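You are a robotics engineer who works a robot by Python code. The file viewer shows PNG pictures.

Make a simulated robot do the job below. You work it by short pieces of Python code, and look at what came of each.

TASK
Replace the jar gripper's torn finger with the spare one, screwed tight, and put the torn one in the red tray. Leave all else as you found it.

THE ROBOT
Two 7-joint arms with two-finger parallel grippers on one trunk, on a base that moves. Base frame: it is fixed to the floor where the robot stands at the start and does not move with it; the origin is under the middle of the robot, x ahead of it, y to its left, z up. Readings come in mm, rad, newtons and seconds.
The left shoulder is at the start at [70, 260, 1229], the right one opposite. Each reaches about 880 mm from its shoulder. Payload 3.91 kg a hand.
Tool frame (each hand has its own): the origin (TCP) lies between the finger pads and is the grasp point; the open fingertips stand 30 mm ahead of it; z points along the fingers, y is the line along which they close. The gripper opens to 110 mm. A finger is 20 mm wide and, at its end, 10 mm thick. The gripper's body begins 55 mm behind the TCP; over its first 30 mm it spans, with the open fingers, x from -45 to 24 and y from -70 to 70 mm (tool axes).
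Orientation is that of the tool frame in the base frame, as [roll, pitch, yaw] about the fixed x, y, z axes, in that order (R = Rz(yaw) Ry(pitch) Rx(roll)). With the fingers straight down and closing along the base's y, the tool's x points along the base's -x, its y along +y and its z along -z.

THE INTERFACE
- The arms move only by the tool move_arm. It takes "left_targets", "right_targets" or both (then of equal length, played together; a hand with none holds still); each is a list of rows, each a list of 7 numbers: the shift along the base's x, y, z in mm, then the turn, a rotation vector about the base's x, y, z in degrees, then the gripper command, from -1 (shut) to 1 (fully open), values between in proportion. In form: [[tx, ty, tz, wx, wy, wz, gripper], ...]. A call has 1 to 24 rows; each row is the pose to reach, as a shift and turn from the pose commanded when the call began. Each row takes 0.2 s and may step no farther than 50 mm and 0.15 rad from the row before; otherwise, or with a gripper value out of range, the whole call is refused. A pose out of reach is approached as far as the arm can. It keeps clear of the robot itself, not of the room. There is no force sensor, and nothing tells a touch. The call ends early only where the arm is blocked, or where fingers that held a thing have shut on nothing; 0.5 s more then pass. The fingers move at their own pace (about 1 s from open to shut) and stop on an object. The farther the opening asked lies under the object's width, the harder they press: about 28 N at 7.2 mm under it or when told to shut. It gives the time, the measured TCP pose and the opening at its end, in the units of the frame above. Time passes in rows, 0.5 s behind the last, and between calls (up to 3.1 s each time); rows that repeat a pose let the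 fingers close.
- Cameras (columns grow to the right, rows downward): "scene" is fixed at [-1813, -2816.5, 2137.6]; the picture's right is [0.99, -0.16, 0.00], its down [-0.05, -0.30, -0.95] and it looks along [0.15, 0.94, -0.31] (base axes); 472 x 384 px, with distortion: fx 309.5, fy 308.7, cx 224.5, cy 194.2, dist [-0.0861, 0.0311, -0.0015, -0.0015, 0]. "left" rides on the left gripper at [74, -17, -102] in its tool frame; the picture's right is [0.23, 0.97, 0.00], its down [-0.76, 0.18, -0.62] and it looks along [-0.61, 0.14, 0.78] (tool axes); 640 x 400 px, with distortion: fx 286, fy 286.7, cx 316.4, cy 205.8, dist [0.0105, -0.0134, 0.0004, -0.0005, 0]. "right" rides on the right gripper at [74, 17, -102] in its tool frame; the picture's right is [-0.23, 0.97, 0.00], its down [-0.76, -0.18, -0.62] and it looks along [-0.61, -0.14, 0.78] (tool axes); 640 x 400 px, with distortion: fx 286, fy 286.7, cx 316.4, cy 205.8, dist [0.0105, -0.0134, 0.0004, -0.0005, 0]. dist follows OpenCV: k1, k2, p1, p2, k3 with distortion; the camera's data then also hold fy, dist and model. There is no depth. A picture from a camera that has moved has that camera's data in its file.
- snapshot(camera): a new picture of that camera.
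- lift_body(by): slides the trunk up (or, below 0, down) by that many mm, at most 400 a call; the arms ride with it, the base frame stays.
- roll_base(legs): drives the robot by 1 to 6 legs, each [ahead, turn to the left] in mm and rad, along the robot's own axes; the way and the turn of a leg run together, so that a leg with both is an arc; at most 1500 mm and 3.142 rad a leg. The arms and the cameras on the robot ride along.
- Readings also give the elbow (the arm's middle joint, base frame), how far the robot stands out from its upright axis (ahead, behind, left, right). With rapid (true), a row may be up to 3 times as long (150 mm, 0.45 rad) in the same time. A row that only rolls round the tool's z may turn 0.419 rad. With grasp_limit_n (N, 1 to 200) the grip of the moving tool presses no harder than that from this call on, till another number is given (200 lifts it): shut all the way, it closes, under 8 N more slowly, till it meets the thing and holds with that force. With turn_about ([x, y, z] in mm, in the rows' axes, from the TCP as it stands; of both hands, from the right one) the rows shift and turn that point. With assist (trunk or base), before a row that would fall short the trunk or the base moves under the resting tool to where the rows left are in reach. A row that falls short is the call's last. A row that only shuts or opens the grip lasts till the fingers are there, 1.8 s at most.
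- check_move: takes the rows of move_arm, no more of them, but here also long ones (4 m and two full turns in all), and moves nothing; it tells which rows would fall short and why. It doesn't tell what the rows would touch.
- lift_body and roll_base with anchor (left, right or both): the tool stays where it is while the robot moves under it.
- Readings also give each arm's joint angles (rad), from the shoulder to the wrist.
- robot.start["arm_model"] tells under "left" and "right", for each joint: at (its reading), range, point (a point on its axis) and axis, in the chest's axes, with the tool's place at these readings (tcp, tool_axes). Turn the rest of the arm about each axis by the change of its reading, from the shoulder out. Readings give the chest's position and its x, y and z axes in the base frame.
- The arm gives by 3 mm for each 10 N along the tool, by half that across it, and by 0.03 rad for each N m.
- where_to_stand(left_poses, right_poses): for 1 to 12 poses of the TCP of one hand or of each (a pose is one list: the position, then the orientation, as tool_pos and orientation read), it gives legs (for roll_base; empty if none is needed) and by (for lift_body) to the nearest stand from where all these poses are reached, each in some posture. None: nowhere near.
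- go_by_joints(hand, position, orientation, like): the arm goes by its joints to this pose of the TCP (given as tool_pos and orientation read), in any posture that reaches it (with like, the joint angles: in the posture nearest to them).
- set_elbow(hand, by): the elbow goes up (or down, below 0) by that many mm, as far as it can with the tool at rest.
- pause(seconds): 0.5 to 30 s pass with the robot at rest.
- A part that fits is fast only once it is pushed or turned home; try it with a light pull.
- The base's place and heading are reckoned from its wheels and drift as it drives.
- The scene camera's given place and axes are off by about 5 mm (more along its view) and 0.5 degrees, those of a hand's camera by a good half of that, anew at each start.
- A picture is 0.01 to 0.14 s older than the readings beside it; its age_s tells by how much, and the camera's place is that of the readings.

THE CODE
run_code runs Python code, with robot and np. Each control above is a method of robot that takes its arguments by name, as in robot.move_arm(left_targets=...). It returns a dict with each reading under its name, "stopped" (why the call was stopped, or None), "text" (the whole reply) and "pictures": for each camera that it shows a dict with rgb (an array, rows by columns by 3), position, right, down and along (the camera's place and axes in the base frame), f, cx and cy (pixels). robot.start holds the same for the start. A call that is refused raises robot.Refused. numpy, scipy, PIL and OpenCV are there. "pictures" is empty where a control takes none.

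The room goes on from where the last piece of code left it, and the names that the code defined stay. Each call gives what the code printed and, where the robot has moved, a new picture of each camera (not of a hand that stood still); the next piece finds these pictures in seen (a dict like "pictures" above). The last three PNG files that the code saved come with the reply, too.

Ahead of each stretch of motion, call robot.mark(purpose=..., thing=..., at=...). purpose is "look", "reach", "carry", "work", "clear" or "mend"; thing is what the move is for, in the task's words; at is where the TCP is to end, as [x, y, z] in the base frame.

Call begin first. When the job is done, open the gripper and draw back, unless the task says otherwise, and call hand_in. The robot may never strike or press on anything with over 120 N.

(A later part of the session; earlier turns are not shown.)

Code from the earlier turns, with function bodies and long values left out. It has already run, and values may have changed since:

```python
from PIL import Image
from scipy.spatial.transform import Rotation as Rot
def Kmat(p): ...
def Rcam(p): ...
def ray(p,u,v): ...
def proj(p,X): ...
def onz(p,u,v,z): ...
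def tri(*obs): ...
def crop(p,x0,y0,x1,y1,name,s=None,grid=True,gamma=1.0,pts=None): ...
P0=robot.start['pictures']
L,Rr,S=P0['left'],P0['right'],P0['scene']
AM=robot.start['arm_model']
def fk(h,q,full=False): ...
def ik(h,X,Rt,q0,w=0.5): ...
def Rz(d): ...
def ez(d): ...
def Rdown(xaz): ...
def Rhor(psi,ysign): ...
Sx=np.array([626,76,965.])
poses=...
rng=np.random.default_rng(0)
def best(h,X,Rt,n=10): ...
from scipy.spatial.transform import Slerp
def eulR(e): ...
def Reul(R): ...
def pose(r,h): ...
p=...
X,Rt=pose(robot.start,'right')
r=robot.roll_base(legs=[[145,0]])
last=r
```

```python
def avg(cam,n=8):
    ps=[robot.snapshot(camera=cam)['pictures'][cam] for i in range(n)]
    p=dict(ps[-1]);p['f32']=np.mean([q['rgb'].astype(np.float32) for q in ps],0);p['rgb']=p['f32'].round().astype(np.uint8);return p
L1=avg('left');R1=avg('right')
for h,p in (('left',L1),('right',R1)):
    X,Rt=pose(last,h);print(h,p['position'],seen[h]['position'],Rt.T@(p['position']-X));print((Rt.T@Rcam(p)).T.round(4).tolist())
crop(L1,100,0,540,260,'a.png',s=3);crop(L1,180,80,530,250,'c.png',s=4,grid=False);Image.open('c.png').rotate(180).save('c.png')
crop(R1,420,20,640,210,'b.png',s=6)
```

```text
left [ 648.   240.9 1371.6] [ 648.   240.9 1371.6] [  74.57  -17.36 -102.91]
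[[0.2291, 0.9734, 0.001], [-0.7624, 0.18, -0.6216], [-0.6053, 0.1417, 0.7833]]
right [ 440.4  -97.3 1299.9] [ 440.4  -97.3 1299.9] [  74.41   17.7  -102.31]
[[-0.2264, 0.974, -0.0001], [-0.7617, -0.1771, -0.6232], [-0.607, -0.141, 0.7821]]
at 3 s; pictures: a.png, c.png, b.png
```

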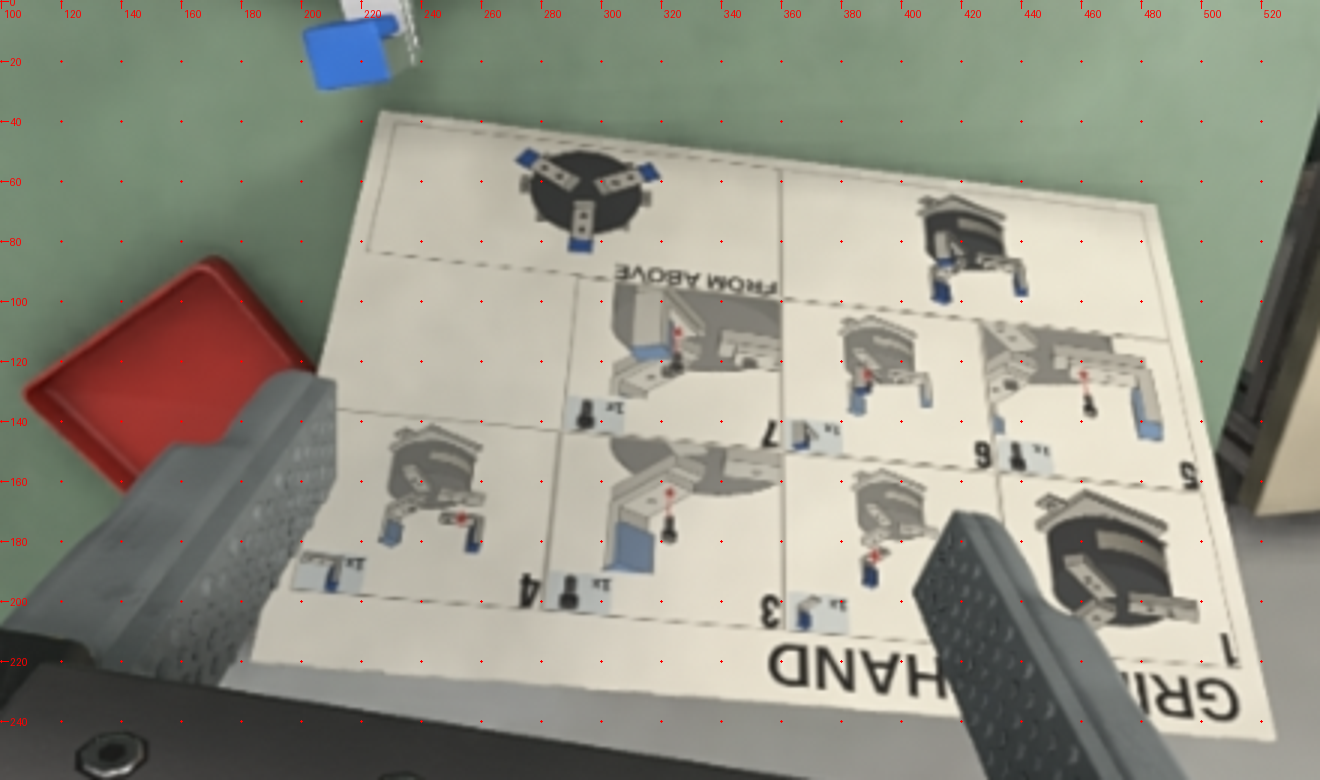

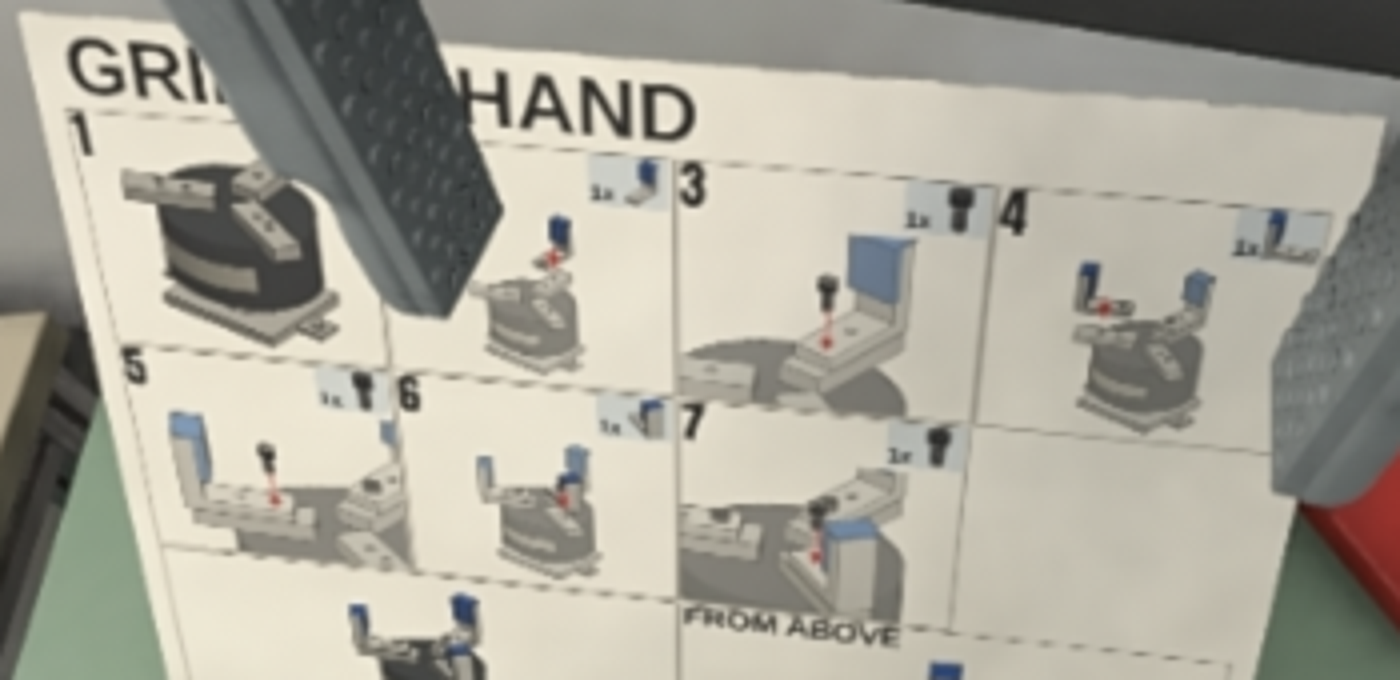

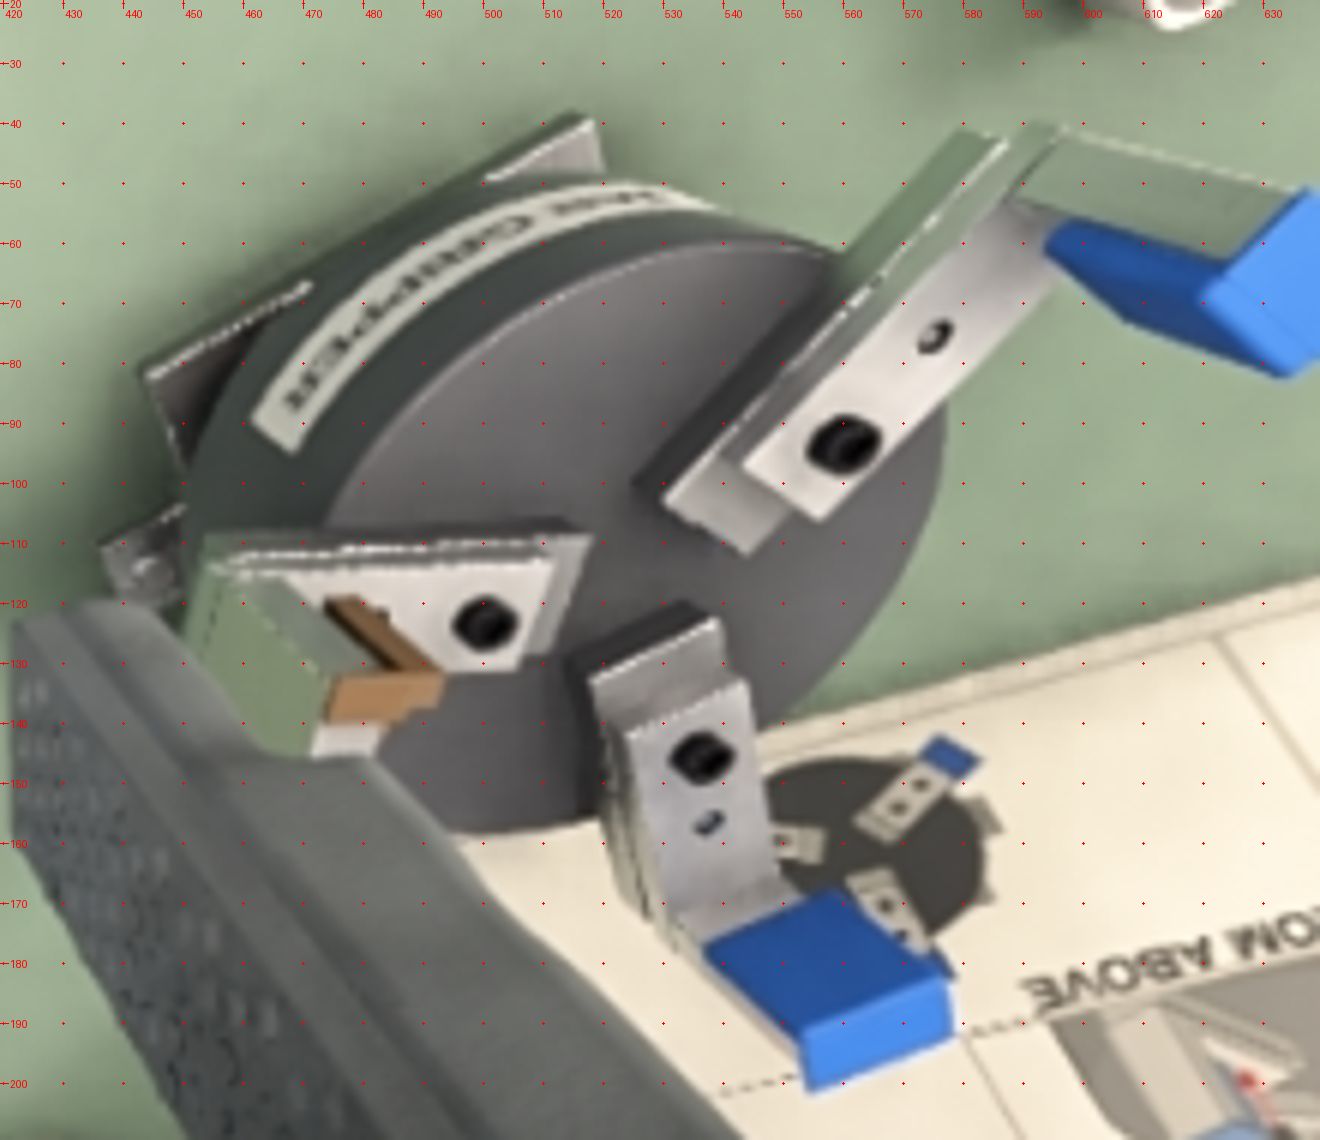

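```python
print('screw torn',tri((L,152,69.3),(R1,500,123.3)))
print('screw near',tri((L,207,61.5),(R1,560,93.5)))
print('screw far',tri((L,198,114),(R1,536.3,145.7)))
print('torn foot inner corners',tri((L,165.5,62.5),(R1,511.5,112.3)),tri((L,163.5,82.5),(R1,505.5,131)))
print('near foot inner corners',tri((L,193,58.7),(R1,543,97)),tri((L,209.5,75.7),(R1,556,106.3)))
print('far foot inner corners',tri((L,186.3,104.8),(R1,524,142)),tri((L,205,102),(R1,544,133)))
print('torn jaw inner',tri((L,178.5,64),(R1,518,108.5)))
print('near jaw inner',tri((L,188.5,62.7),(R1,530,102.5)),tri((L,205.5,81),(R1,544,112)))
print('far jaw inner',tri((L,184.3,93.3),(R1,517.5,132.7)),tri((L,204.7,91),(R1,539,122.5)))
print('near blue top inner',tri((L,206.5,35.3),(R1,619.5,68.5)),tri((L,228,60.5),(R1,633.5,82.5)))
print('torn top',tri((L,70.7,45),(R1,474.5,132.3)),tri((L,91.5,52.5),(R1,493.5,131.3)),tri((L,74,70),(R1,471,145.7)),tri((L,87,74.3),(R1,481.5,145.3)))
print('far blue top',tri((L1,200.5,10),(R1,553,191.5)),tri((L1,205,29.5),(R1,554,201.5)),tri((L1,229.5,25.5),(R1,578.5,192)))
print('red corner',tri((L1,171.5,87),(R1,428,211)))
print([onz(L1,*uv,880) for uv in [(171,85),(107,131),(140,163),(205,122)]])
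print('sheet',onz(L1,226,36.5,853),onz(L1,485,67.5,853))
crop(R1,265,60,375,155,'a.png')
```

```text
screw torn (array([620.32,  82.88, 975.41]), [0.07, 0.07])
screw near (array([598.26, 141.82, 976.55]), [0.02, 0.02])
screw far (array([660.12, 130.89, 976.38]), [0.45, 0.45])
torn foot inner corners (array([611.29,  96.11, 971.33]), [0.21, 0.21]) (array([633.32,  92.49, 972.57]), [0.41, 0.41])
near foot inner corners (array([599.71, 126.29, 973.54]), [0.03, 0.03]) (array([613.76, 143.47, 973.6 ]), [0.46, 0.46])
far foot inner corners (array([653.18, 116.77, 973.56]), [0.46, 0.46]) (array([645.37, 138.11, 973.43]), [0.99, 0.99])
torn jaw inner (array([611.92, 107.06, 964.06]), [0.23, 0.23])
near jaw inner (array([607.24, 118.58, 965.37]), [0.13, 0.13]) (array([622.62, 136.97, 965.96]), [0.06, 0.06])
far jaw inner (array([643.52, 111.93, 964.84]), [0.5, 0.5]) (array([635.52, 135.31, 964.36]), [0.54, 0.54])
near blue top inner (array([ 563.3 ,  155.18, 1023.26]), [0.3, 0.3]) (array([ 579.85,  174.17, 1022.47]), [0.16, 0.16])
torn top (array([ 599.62,   33.72, 1020.33]), [0.18, 0.18]) (array([ 601.8,   51.9, 1021.9]), [0.36, 0.36]) (array([ 618.86,   32.15, 1019.75]), [3.06, 3.06]) (array([ 620.67,   43.15, 1019.61]), [2.76, 2.76])
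far blue top (array([ 699.1 ,  132.59, 1021.91]), [0.21, 0.21]) (array([ 715.25,  137.26, 1022.66]), [0.38, 0.38]) (array([ 705.88,  162.02, 1022.96]), [0.23, 0.23])
red corner (array([844.1 ,  34.86, 863.48]), [1.96, 1.96])
[array([836.3 ,  39.64, 880.  ]), array([946.05, -79.87, 880.  ]), array([1002.67,  -30.99,  880.  ]), array([888.24,  93.42, 880.  ])]
sheet [750.64 118.65 853.  ] [697.56 542.09 853.  ]
at 3 s; pictures: a.png
```

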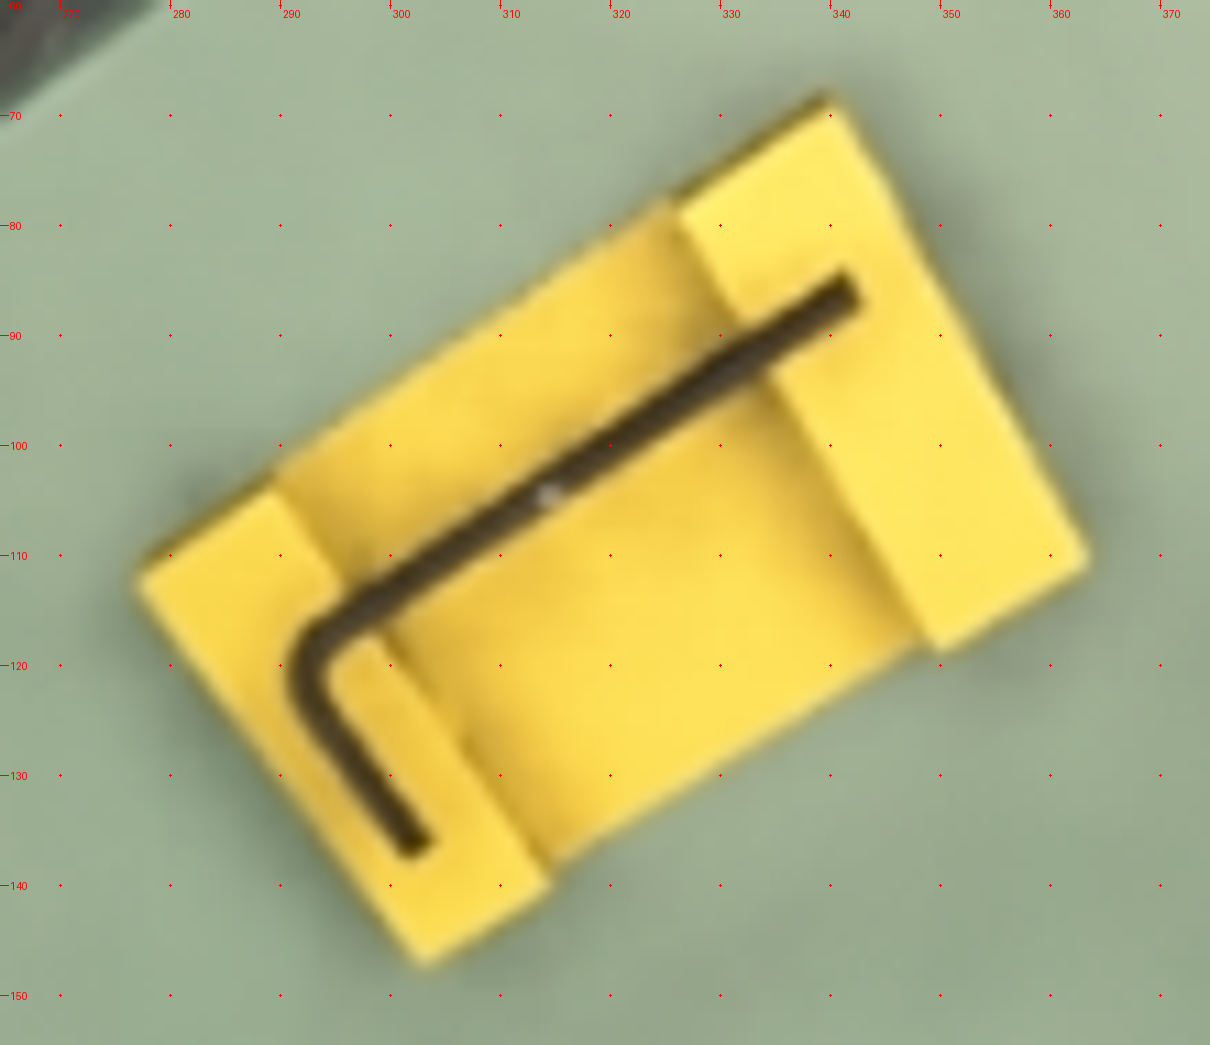

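```python
print('long tip',tri((Rr,360.6,189.3),(R1,342.2,85.7)))
print('short tip',tri((Rr,322.6,226.8),(R1,302.8,137)))
print('block corners',tri((Rr,379.3,207),(R1,363.7,110.7)),tri((Rr,322,234),(R1,303,147.7)),tri((Rr,299.3,208),(R1,276.7,112.3)),tri((Rr,359.5,176.7),(R1,340.3,68.7)))
for z in (868,872):
    t=onz(R1,342.2,85.7,z);b=onz(R1,290.6,119.3,z);s=onz(R1,302.8,137,z);print(t,b,s,np.linalg.norm(t-b),np.linalg.norm(s-b),np.degrees(np.arctan2(*(t-b)[[1,0]])))
    print([np.linalg.norm(onz(R1,*uv,z-2.5)-b) for uv in [(297.5,114.6),(333.3,91)]])
def Rkey(az,beta):  # tool at pick-up: x towards the long tip, leaning by beta
    x=np.cos(np.radians(beta))*ez(az)-np.sin(np.radians(beta))*np.array([0,0,1.]);y=ez(az-90);return np.array([x,y,np.cross(x,y)]).T
CMD={'left':[np.array([723.2,258.4,1269.2]),Rdown(180),1.],'right':[np.array([514.6,-115,1197.5]),Rdown(180),1.]}
def g_of(mm): return mm/55.-1
def plan(h,wps,v=35,w=0.13,n=None,ease=True):
    """wps: list of (X,R,g); returns absolute poses, smooth over the whole path"""
    from scipy.interpolate import PchipInterpolator
    Xs=[CMD[h][0]];Rs=[CMD[h][1]];gs=[CMD[h][2]]
    for X,R,g in wps:
        Xs.append(Xs[-1] if X is None else np.array(X,float));Rs.append(Rs[-1] if R is None else R);gs.append(gs[-1] if g is None else g)
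    c=[0]
    for i in range(1,len(Xs)):
        c.append(c[-1]+max(np.linalg.norm(Xs[i]-Xs[i-1])/v,Rot.from_matrix(Rs[i]@Rs[i-1].T).magnitude()/w,1e-3))
    c=np.array(c);T=c[-1]
    if n is None: n=max(1,int(np.ceil(T+(1 if ease and T>1.5 else 0))))
    wt=np.ones(n)
    if ease and n>=3: wt[0]=wt[-1]=.5
    s=np.clip(np.cumsum(wt)/wt.sum()*T,0,T)
    fx=PchipInterpolator(c,np.array(Xs));fr=Slerp(c,Rot.from_matrix(np.array(Rs)))
    return [(fx(t),fr(t).as_matrix(),float(np.interp(t,c,gs))) for t in s]
def rows(h,ps):
    X0,R0,_=CMD[h];return [[*map(float,X-X0),*map(float,Rot.from_matrix(R@R0.T).as_rotvec(degrees=True)),float(np.clip(g,-1,1))] for X,R,g in ps]
def check(h,ps):
    if len(ps)>24: ps=[ps[int(round(i))] for i in np.linspace(0,len(ps)-1,24)]
    print(h,robot.check_move(**{h+'_targets':rows(h,ps)})['text'])
LOG=[]
def go(left=None,right=None,**kw):
    global last
    D={h:list(p) for h,p in (('left',left),('right',right)) if p};n=max(map(len,D.values()))
    for h in D: D[h]+= [D[h][-1]]*(n-len(D[h]))
    for i in range(0,n,24):
        r=robot.move_arm(**{h+'_targets':rows(h,p[i:i+24]) for h,p in D.items()},**kw);last=r
        for h,p in D.items(): CMD[h]=list(p[i:i+24][-1])
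        LOG.append(({h:list(CMD[h]) for h in CMD},r))
        if r['stopped']: print('STOPPED',r['text']);break
    for h in D:
        X,R=pose(r,h);print(h,'pos',X,'err',X-CMD[h][0],'rot err',Rot.from_matrix(R@CMD[h][1].T).as_rotvec(degrees=True),'open',r[h+'_opening'],'q',r[h+'_joint angles'])
    print('t',r['time_s'],'chest',r['chest position'])
    return r
Rk=Rkey(110,30);Gk=np.array([584,-128,870.])
pr=plan('right',[(Gk-Rk[:,2]*22+[0,0,70],Rk,g_of(40))]);print(len(pr));check('right',pr)
```

```text
long tip (array([567.68, -88.49, 869.78]), [0.47, 0.47])
short tip (array([ 629.99, -163.68,  872.72]), [0.36, 0.36])
block corners (array([611.32, -62.89, 868.74]), [0.41, 0.41]) (array([ 649.88, -168.92,  869.42]), [0.18, 0.18]) (array([ 584.02, -193.28,  867.62]), [0.15, 0.15]) (array([545.32, -87.03, 867.57]), [0.56, 0.56])
[568.21 -88.93 868.  ] [ 599.29 -175.72  868.  ] [ 632.08 -164.79  868.  ] 92.19429193384141 34.569452329000825 109.70381130051672
[np.float64(12.90670510182585), np.float64(77.34021097160155)]
[567.02 -89.   872.  ] [ 597.82 -175.    872.  ] [ 630.31 -164.16  872.  ] 91.34044343248608 34.24929069594686 109.70381130051673
[np.float64(12.785908958898068), np.float64(76.62202402545417)]
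12
right every row is in reach
at 3 s; pictures: scene
```

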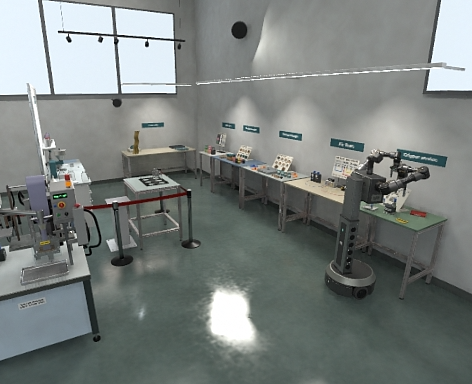

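```python
Sx=np.array([620.3,82.9,979.])
def keypose(ph,beta,d,zg=21,up=0):
    psi=ph+90+beta;return Sx+[0,0,30+up]+d*ez(ph)-zg*ez(psi),Rhor(psi,-1)
def tilt(R,az,deg): # lean the fingers towards azimuth az
    return Rot.from_rotvec(ez(az-90)*deg,degrees=True).as_matrix()@R
poses=[('right','keyB',Gk-Rkey(110,15)[:,2]*21,Rkey(110,15))]
for ph in (-50,-20,10,25): poses.append(('right','B%d'%ph,*keypose(ph,15,57)))
poses+=[('right','screw',Sx+[0,0,25],Rdown(180)),('right','screwup',Sx+[0,-60,125],Rdown(180)),('left','torn',[612,38,1025],Rdown(80)),('left','torn2',[612,38,1025],Rdown(260)),('left','red',[900,15,915],tilt(Rdown(80),-20,25)),('left','red0',[900,15,915],Rdown(80)),('left','spare',[470,320,915],Rdown(-70))]
for bx,by,hd,tz in [(145,0,0,1289),(145,0,0,1220),(195,0,0,1289)]:
    print(bx,by,hd,tz)
    for h,n,X,Rt in poses:
        b=best(h,Rz(-hd)@(np.array(X)-[bx,by,tz]),Rz(-hd)@Rt,n=14)
        print('  ',h,n,None if b is None else (round(float(b[0]),2),b[1],fk(h,b[1],True)[2][3].round()))
```

```text
145 0 0 1289
   right keyB (0.31, array([ 1.64, -0.  , -2.26,  1.85, -1.15, -0.14, -1.66]), array([ 449., -235.,    8.]))
   right B-50 (0.59, array([ 0.94,  0.52, -1.83,  1.92,  0.64, -0.29, -0.74]), array([ 344., -421., -208.]))
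   right B-20 (0.88, array([ 0.96,  0.48, -1.5 ,  1.56, -0.02,  0.41, -0.59]), array([ 358., -406., -199.]))
   right B10 (0.57, array([ 1.17,  0.17, -1.69,  0.96, -0.17,  1.17, -0.59]), array([ 417., -293., -150.]))
   right B25 (0.27, array([ 1.17, -0.13, -1.85,  0.38,  0.09,  1.69, -0.36]), array([ 408., -180., -153.]))
   right screw (0.05, array([ 1.86, -0.29, -2.09,  1.44, -1.  ,  0.35, -2.96]), array([ 415., -127.,   85.]))
   right screwup (0.19, array([ 2.27, -0.21, -2.33,  1.72, -0.57,  0.56, -2.76]), array([ 363., -158.,  219.]))
   left torn (0.02, array([ 1.66,  0.11, -1.69,  1.76, -1.45,  0.07,  1.48]), array([448., 271.,  30.]))
   left torn2 (0.41, array([ 1.96,  0.01, -2.15,  1.83, -0.92,  0.24, -1.53]), array([426., 237., 130.]))
   left red (0.2, array([ 1.12, -0.2 , -0.48,  0.38, -0.53, -0.96, -0.76]), array([ 414.,  171., -134.]))
   left red0 None
   left spare (0.12, array([ 1.56,  0.89, -2.12,  2.39, -1.18, -0.4 , -1.37]), array([328., 537., -18.]))
145 0 0 1220
   right keyB (0.2, array([ 1.76,  0.05, -2.12,  1.97, -1.26, -0.04, -1.62]), array([ 445., -252.,   55.]))
   right B-50 (0.44, array([ 1.2 ,  0.51, -2.01,  2.07,  0.74, -0.46, -0.65]), array([ 386., -420., -137.]))
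   right B-20 (0.82, array([ 0.83,  0.45, -1.04,  1.69, -0.45,  0.27, -0.66]), array([ 341., -400., -226.]))
   right B10 (0.64, array([ 1.26,  0.24, -1.63,  1.15, -0.17,  1.07, -0.47]), array([ 426., -321., -117.]))
   right B25 (0.41, array([ 1.32,  0.01, -1.77,  0.76, -0.16,  1.5 , -0.48]), array([ 435., -235., -101.]))
   right screw None
   right screwup (0.02, array([ 2.19, -0.08, -1.95,  1.63, -1.1 ,  0.59, -2.98]), array([ 382., -201.,  209.]))
   left torn (0.02, array([ 1.82,  0.11, -1.67,  1.79, -1.45,  0.23,  1.51]), array([438., 273.,  92.]))
   left torn2 (0.24, array([ 1.95,  0.09, -1.86,  1.82, -1.23,  0.31, -1.59]), array([425., 266., 134.]))
   left red (0.24, array([ 1.18, -0.16, -0.46,  0.52, -0.8 , -1.09, -0.52]), array([ 424.,  185., -114.]))
   left red0 None
   left spare None
195 0 0 1289
   right keyB (0.26, array([ 1.61, -0.03, -2.23,  2.01, -1.21, -0.21, -1.48]), array([ 448., -226.,   -2.]))
   right B-50 (0.47, array([ 0.97,  0.49, -2.03,  2.05,  0.85, -0.36, -0.87]), array([ 348., -415., -207.]))
   right B-20 (0.79, array([ 0.58,  0.41, -0.9 ,  1.72, -0.57,  0.24, -0.88]), array([ 281., -390., -287.]))
   right B10 (0.67, array([ 1.16,  0.27, -1.74,  1.25, -0.06,  0.99, -0.53]), array([ 410., -332., -153.]))
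   right B25 (0.47, array([ 1.22,  0.07, -1.87,  0.92, -0.01,  1.36, -0.48]), array([ 423., -257., -139.]))
   right screw (0.07, array([ 1.97, -0.33, -2.16,  1.65, -0.82,  0.32, -2.73]), array([ 400., -114.,  119.]))
   right screwup (0.18, array([ 2.34, -0.23, -2.3 ,  1.89, -0.51,  0.48, -2.62]), array([ 345., -153.,  239.]))
   left torn (0.35, array([ 1.87,  0.05, -1.96,  1.99, -1.11,  0.13,  1.73]), array([436., 252., 101.]))
   left torn2 (0.25, array([ 1.81,  0.08, -1.87,  1.99, -1.22,  0.1 , -1.42]), array([441., 260.,  80.]))
   left red (0.38, array([ 1.27, -0.03, -1.36,  0.74, -1.02, -0.48,  0.35]), array([ 432.,  220., -107.]))
   left red0 None
   left spare None
at 3 s; pictures: none, as the robot has not moved
```

```python
Rk=Rkey(109.7,15)
check('right',plan('right',[(Sx+[0,0,110],Rdown(100),0),(Sx+[0,0,25],None,0)]))
wp=[(Gk-Rk[:,2]*21+[0,0,70],Rk,0),(Gk-Rk[:,2]*21,Rk,0),(Gk-Rk[:,2]*21+[0,0,90],Rk,0),(*keypose(-45,15,57,up=60),0),(*keypose(-45,15,57),0),(*keypose(-15,15,57),0),(*keypose(20,15,57),0)]
pr=plan('right',wp);print(len(pr));check('right',pr)
check('left',plan('left',[([612,38,1100],Rdown(80),0),([612,38,1025],Rdown(80),0),([612,38,1100],Rdown(80),0),([890,15,915],tilt(Rdown(80),-20,25),0)]))
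print(np.degrees(Rot.from_matrix(keypose(-45,15,57)[1]@Rk.T).as_rotvec()))
```

```text
right every row is in reach
48
right right hand would fall short: row 17, 18, 19, 20, 21, 22 (row 17: the arm would meet the robot's body; short by 6.0 mm and 2.496 rad; another posture of the arm reaches the last pose; with assist the robot looks for a place from which the rows are in reach)
left every row is in reach
[  98.06   62.11 -113.26]
at 3 s; pictures: scene
```

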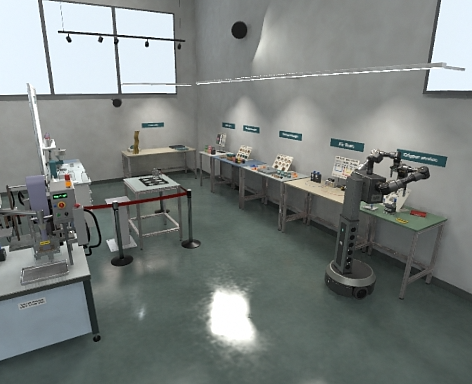

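```python
def rows(h,ps):
    X0,R0,_=CMD[h];out=[];prev=np.zeros(3)
    for X,R,g in ps:
        w=Rot.from_matrix(R@R0.T).as_rotvec(degrees=True);a=np.linalg.norm(w)
        if a>1e-6: w=min([w/a*(a+360*k) for k in(-2,-1,0,1)],key=lambda c:np.linalg.norm(c-prev))
        prev=w;out.append([*map(float,X-X0),*map(float,w),float(np.clip(g,-1,1))])
    return out
check('right',pr)
CAMT={'left':np.array([74.3,-17.3,-102.4]),'right':np.array([74.3,17.3,-102.4])}
def orth(M): u,s,v=np.linalg.svd(M);return u@v
CAMR={'left':orth(np.array([[0.2275,0.9738,0],[-0.7617,0.178,-0.623],[-0.6066,0.1417,0.7822]]).T),'right':orth(np.array([[-0.2275,0.9738,0],[-0.7617,-0.178,-0.623],[-0.6066,-0.1417,0.7822]]).T)}
def camat(h,X,R,p=None):
    Rc=R@CAMR[h];q=dict(p or {k:v for k,v in P0[h].items() if k!='rgb'});q.update(position=X+R@CAMT[h],right=Rc[:,0],down=Rc[:,1],along=Rc[:,2]);return q
# left watch pose: tool vertical, on the robot's side of the jar gripper
for Xw,Rw in [(np.array([560,105,1050.]),Rdown(170)),(np.array([545,110,1060.]),tilt(Rdown(170),-10,20))]:
    c=camat('left',Xw,Rw);print(c['position'],np.linalg.norm(c['position']-Sx),proj(c,[Sx,Sx+[0,0,30]]))
    pl=plan('left',[(Xw,Rw,1)]);print(len(pl));check('left',pl)
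```

```text
right every row is in reach
[ 483.82  100.86 1152.4 ] 221.39515053030726 [[283.31 202.93]
 [279.35 229.87]]
10
left left hand would fall short: row 7, 8, 9, 10 (row 7: joint 5, 7 at its end (1 is at the shoulder); short by 17.0 mm and 0.0 rad; another posture of the arm reaches the last pose; with assist the robot looks for a place from which the rows are in reach)
[ 438.75  111.17 1130.81] 238.34373960945058 [[287.28 162.49]
 [282.12 192.63]]
10
left left hand would fall short: row 6, 7, 8, 9, 10 (row 6: joint 5, 7 at its end (1 is at the shoulder); short by 36.0 mm and 0.052 rad; another posture of the arm reaches the last pose; with assist the robot looks for a place from which the rows are in reach)
at 3 s; pictures: scene
```

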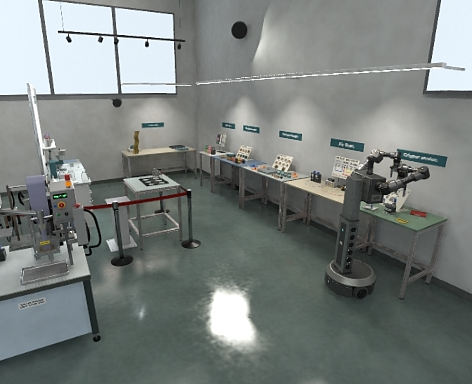

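```python
Gk=np.array([598.2,-175.2,871])+57*ez(109.7)
Xw=Sx+20*ez(130);Xw[2]=1037;Rw=Rdown(130)
check('left',plan('left',[(Xw+[-10,20,70],Rw,g_of(80)),(Xw,Rw,g_of(80))]))
pr=plan('right',[(Gk-Rk[:,2]*21+[0,0,45],Rk,g_of(40))])
pl=plan('left',[(Xw+[-10,20,70],Rw,g_of(80))],n=len(pr))
robot.mark(purpose='reach',thing='hex key',at=list(map(float,pr[-1][0])))
r=go(left=pl,right=pr)
L2=avg('left');R2=avg('right');C2={h:list(CMD[h]) for h in CMD}
```

```text
left every row is in reach
left pos [ 594.7  116.4 1107.6] err [-2.74 -1.82  0.6 ] rot err [ 0.02  0.06 -0.23] open 78.8 q [2.114, 0.267, -2.039, 2.051, -1.056, 0.326, 2.442]
right pos [ 573.3 -116.7  937.4] err [-3.85 -0.28  1.12] rot err [-0.16 -0.09 -0.08] open 39.7 q [1.721, 0.007, -2.162, 1.944, -1.232, -0.07, -1.593]
t 6.2 chest [143.8, -0.2, 1290.1]
at 6 s; pictures: scene, right, left
```

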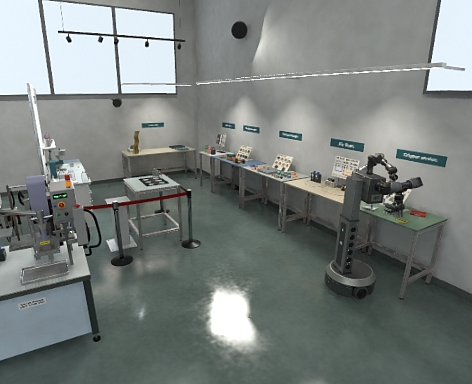

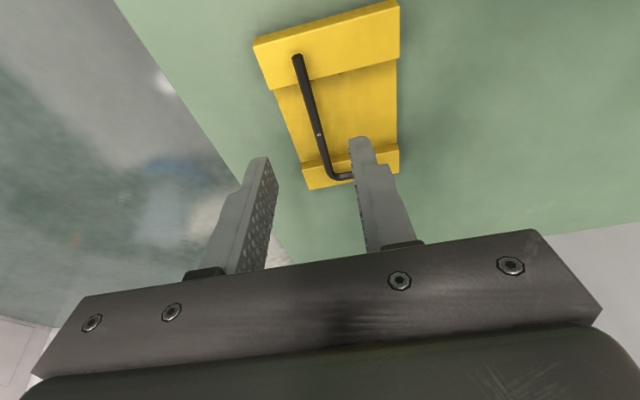

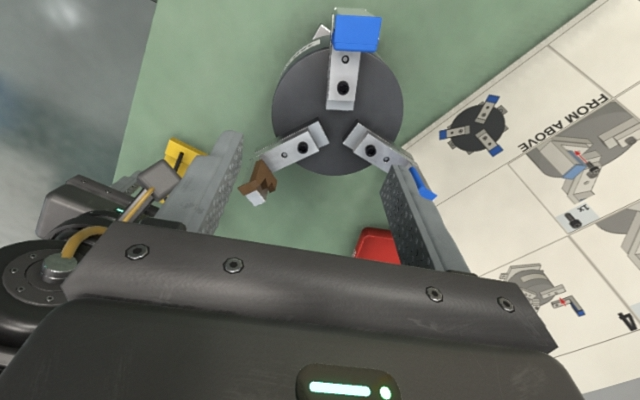

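```python
for h,p in (('left',L2),('right',R2)):
    print(h,p['position'],last['pictures'][h]['position'],seen[h]['position'],camat(h,*CMD[h][:2])['position'])
    print(robot.snapshot(camera=h)['pictures'][h]['position'])
L2=avg('left');R2=avg('right')
crop(R2,240,0,420,200,'a.png',s=6,gamma=.7)
crop(L2,230,0,450,220,'b.png',s=5,gamma=.7)
crop(L2,0,120,240,330,'c.png',s=4,gamma=.7)
print(proj(R2,[[567.3,-89,871],[598.2,-175.2,871],[630.7,-164.3,871]]),proj(L2,Sx))
```

```text
Traceback (most recent call last):
  File "code15", line 2, in <module>
    print(h,p['position'],last['pictures'][h]['position'],seen[h]['position'],camat(h,*CMD[h][:2])['position'])
                          ~~~~~~~~~~~~~~~~^^^
KeyError: 'left'
at 6 s; pictures: none, as the robot has not moved
```

```python
for h,p in (('left',L2),('right',R2)):
    print(h,p['position'],seen[h]['position'],camat(h,*CMD[h][:2])['position'])
    print(robot.snapshot(camera=h)['pictures'][h]['position'])
L2=avg('left');R2=avg('right')
crop(R2,240,0,420,200,'a.png',s=6,gamma=.7)
crop(L2,230,0,450,220,'b.png',s=5,gamma=.7)
crop(L2,0,120,240,330,'c.png',s=4,gamma=.7)
print(proj(R2,[[567.3,-89,871],[598.2,-175.2,871],[630.7,-164.3,871]]),proj(L2,Sx))
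```

```text
left [ 533.8  162.2 1210.4] [ 533.8  162.2 1210.4] [ 536.43  164.02 1209.4 ]
[ 533.8  162.2 1210.4]
right [ 558.1  -18.3 1016.9] [ 558.1  -18.3 1016.9] [ 560.31  -18.07 1015.96]
[ 558.1  -18.3 1016.9]
[[300.45  57.09]
 [332.5  176.16]
 [378.04 167.87]] [303.85 146.27]
at 6 s; pictures: a.png, b.png, c.png
```

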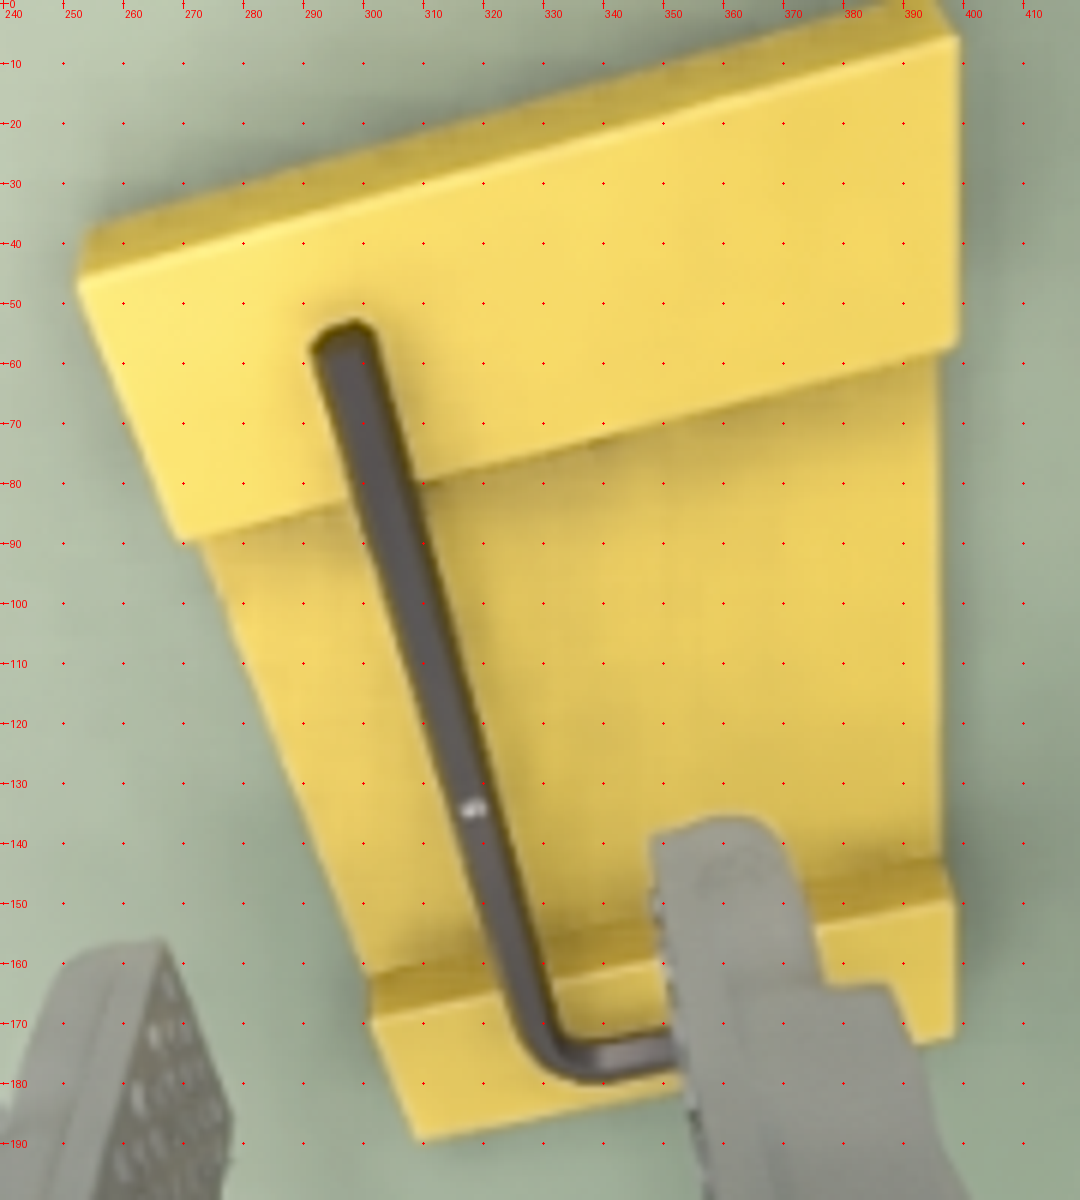

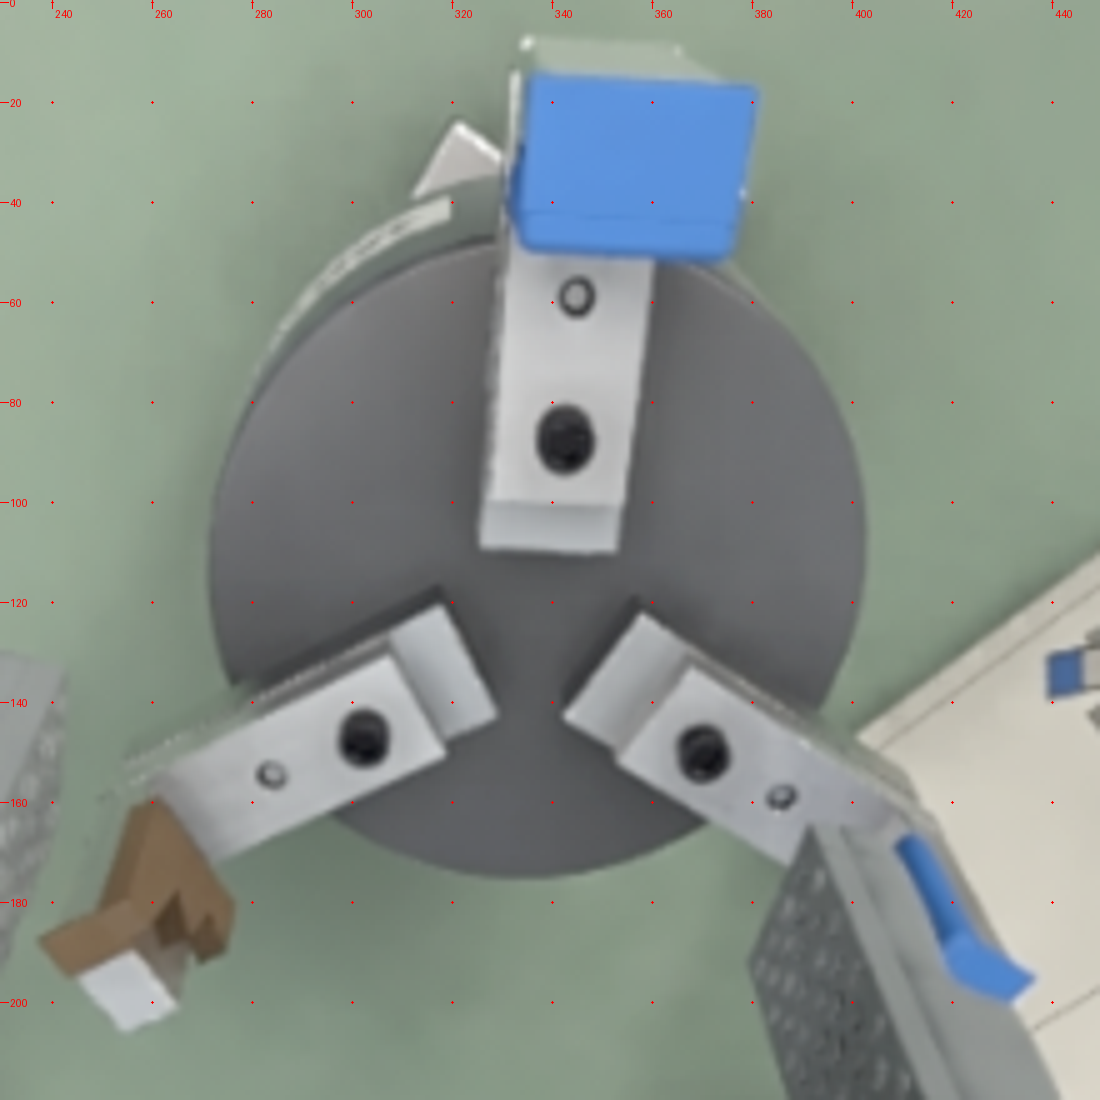

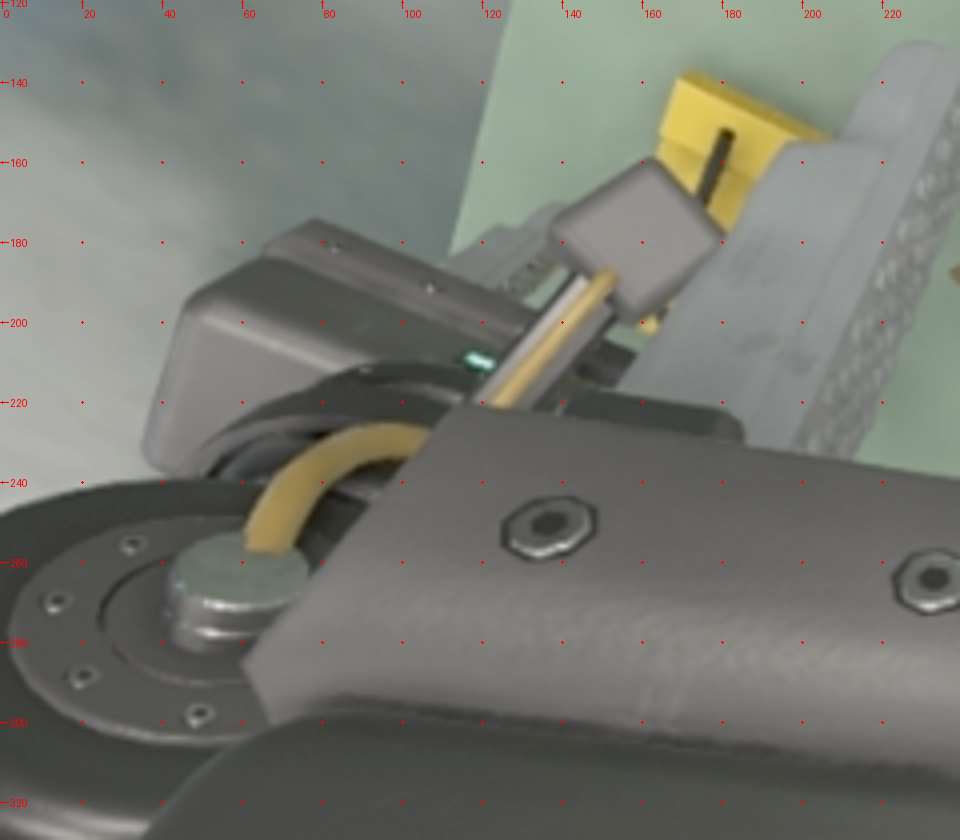

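```python
def toolcam(h,p=None): return camat(h,np.zeros(3),np.eye(3),p)
def onplane(p,u,v,n,c):
    o,d=ray(p,u,v);n=np.array(n,float);return o+d*(c-n@o)/(n@d)
T=toolcam('right')
print(onplane(T,347.7,138.7,[0,1,0],19.85),onplane(T,266.5,155.8,[0,1,0],-19.85),onplane(T,278.2,186,[0,1,0],-19.85))
for z in (24,26,28,30): print(z,onz(T,347.7,138.7,z),onz(T,266.5,155.8,z),onz(T,278.2,186,z),onz(T,423,123.5,z))
print('long tip',tri((Rr,360.6,189.3),(R1,342.2,85.7),(R2,296.7,55.3),(L2,181.5,152.3)))
print('blocks',tri((R1,340.3,68.7),(R2,252.3,46)),tri((R1,363.7,110.7),(R2,399.3,5.5)),tri((R1,276.7,112.3),(R2,309,189.7)),tri((R1,303,147.7),(R2,398.7,172.3)))
a=onz(R2,301.5,169.3,868.5);n=ez(109.7);print('gap top',a,'bottom',onplane(R2,300.7,162.5,n,n@a))
a=onz(R2,398.5,149.5,868.5);print('gap top',a,'bottom',onplane(R2,396.5,142.5,n,n@a))
a=onz(R2,252.3,46,868.5);print('block top',a,'bottom',onplane(R2,254.5,37.3,n,n@a))
for uv in [(296.7,55.3),(303.3,81),(327.2,164),(318.3,134),(345,175.3)]: print(onz(R2,*uv,871))
print('screws',tri((L,152,69.3),(R1,500,123.3),(L2,302.3,147.2)),tri((L,207,61.5),(R1,560,93.5),(L2,342.5,87.3)),tri((L,198,114),(R1,536.3,145.7),(L2,370.3,150.3)))
crop(R1,180,110,500,230,'a.png',s=4,gamma=.7)
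```

```text
[-103.75   19.85  262.09] [ 16.78 -19.85  15.6 ] [ -0.69 -19.85  15.77]
24 [12.56 18.18 24.  ] [ 12.69 -22.49  24.  ] [ -5.91 -22.44  24.  ] [12.1  53.08 24.  ]
26 [11.58 18.2  26.  ] [ 11.72 -23.12  26.  ] [ -7.18 -23.07  26.  ] [11.11 53.65 26.  ]
28 [10.6  18.21 28.  ] [ 10.74 -23.75  28.  ] [ -8.45 -23.69  28.  ] [10.13 54.21 28.  ]
30 [ 9.62 18.23 30.  ] [  9.77 -24.38  30.  ] [ -9.72 -24.32  30.  ] [ 9.14 54.78 30.  ]
long tip (array([567.71, -88.55, 870.25]), [0.6, 0.45, 2.32, 2.73])
blocks (array([544.22, -87.18, 869.34]), [0.8, 0.8]) (array([611.24, -63.19, 867.72]), [0.46, 0.46]) (array([ 582.51, -192.64,  870.66]), [0.48, 0.48]) (array([ 649.09, -169.01,  870.15]), [0.39, 0.39])
gap top [ 574.47 -171.81  868.5 ] bottom [ 574.07 -171.95  861.32]
gap top [ 641.15 -147.81  868.5 ] bottom [ 641.36 -147.74  861.23]
block top [543.51 -87.06 868.5 ] bottom [543.95 -86.9  859.36]
[565.36 -88.29 871.  ]
[ 569.78 -101.49  871.  ]
[ 592.2  -162.68  871.  ]
[ 582.38 -136.35  871.  ]
[ 607.55 -173.69  871.  ]
screws (array([620.21,  82.04, 976.62]), [1.3, 0.48, 1.65]) (array([598.4 , 140.35, 977.75]), [1.76, 0.94, 2.49]) (array([659.62, 129.65, 977.56]), [1.7, 0.38, 1.91])
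at 6 s; pictures: a.png
```

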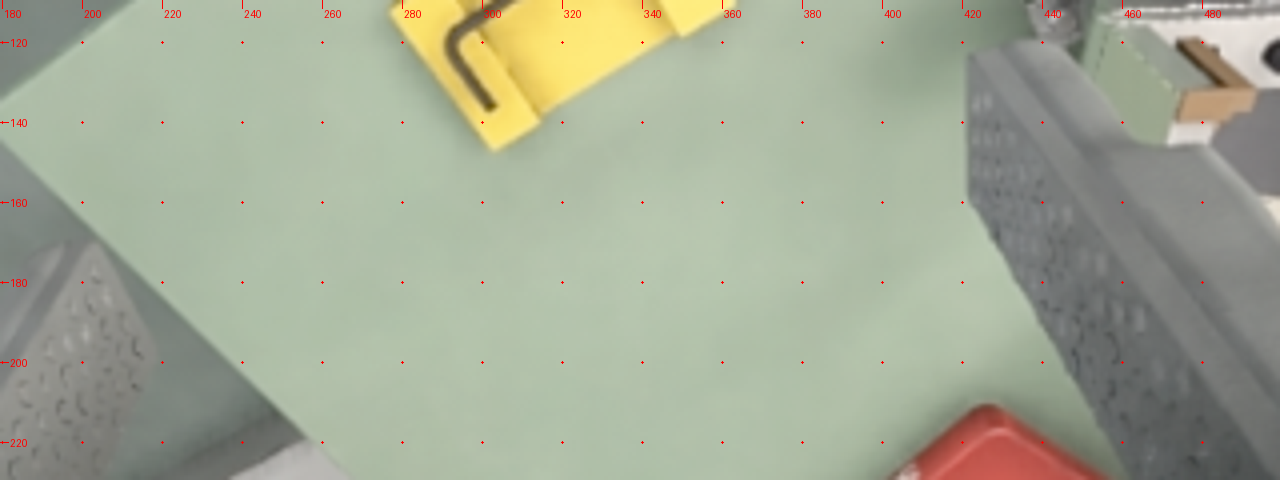

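```python
for z in (24,25,26,28): print(z,onz(T,423,123.5,z),onz(T,202.5,169,z))
TIPN={'right':np.array([2.6,-2.3,25.7])}
def tipworld(h,p): return p['position']+Rcam(p)@CAMR[h].T@(TIPN[h]-CAMT[h])
zk=872.8
a=onz(R2,296.7,55.3,zk);b=onz(R2,327.2,164,zk);c=onz(R2,345,175.3,zk);u=(a-b)/np.linalg.norm(a-b);bend=b+u*(u@(c-b))
print(np.degrees(np.arctan2(u[1],u[0])),bend,np.linalg.norm(a-bend))
sh=bend+57*u+Rk[:,2]*6.2-tipworld('right',R2);print(sh)
Xg=CMD['right'][0]+sh
robot.mark(purpose='reach',thing='hex key',at=list(map(float,Xg)))
r=go(right=plan('right',[(Xg+[0,0,4],Rk,g_of(22))],v=20))
R3=avg('right');C3={h:list(CMD[h]) for h in CMD}
crop(R3,220,0,440,230,'a.png',s=5,gamma=.7);print(R3['position'],tipworld('right',R3))
```

```text
24 [12.1  53.08 24.  ] [ 12.93 -56.88  24.  ]
25 [11.6  53.36 25.  ] [ 12.45 -57.47  25.  ]
26 [11.11 53.65 26.  ] [ 11.96 -58.06  26.  ]
28 [10.13 54.21 28.  ] [ 10.99 -59.23  28.  ]
109.8404033898441 [ 597.   -175.37  872.8 ] 93.48894362823827
[  4.06  -1.37 -45.45]
right pos [ 581.3 -118.2  895.7] err [ 0.09 -0.41  0.87] rot err [-0.04  0.08 -0.12] open 21.7 q [1.632, 0.0, -2.213, 1.845, -1.196, -0.131, -1.665]
t 7.3 chest [143.9, 0.2, 1290.1]
[566.  -19.7 974.8] [ 582.06 -122.93  869.83]
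at 7 s; pictures: scene, right, a.png
```

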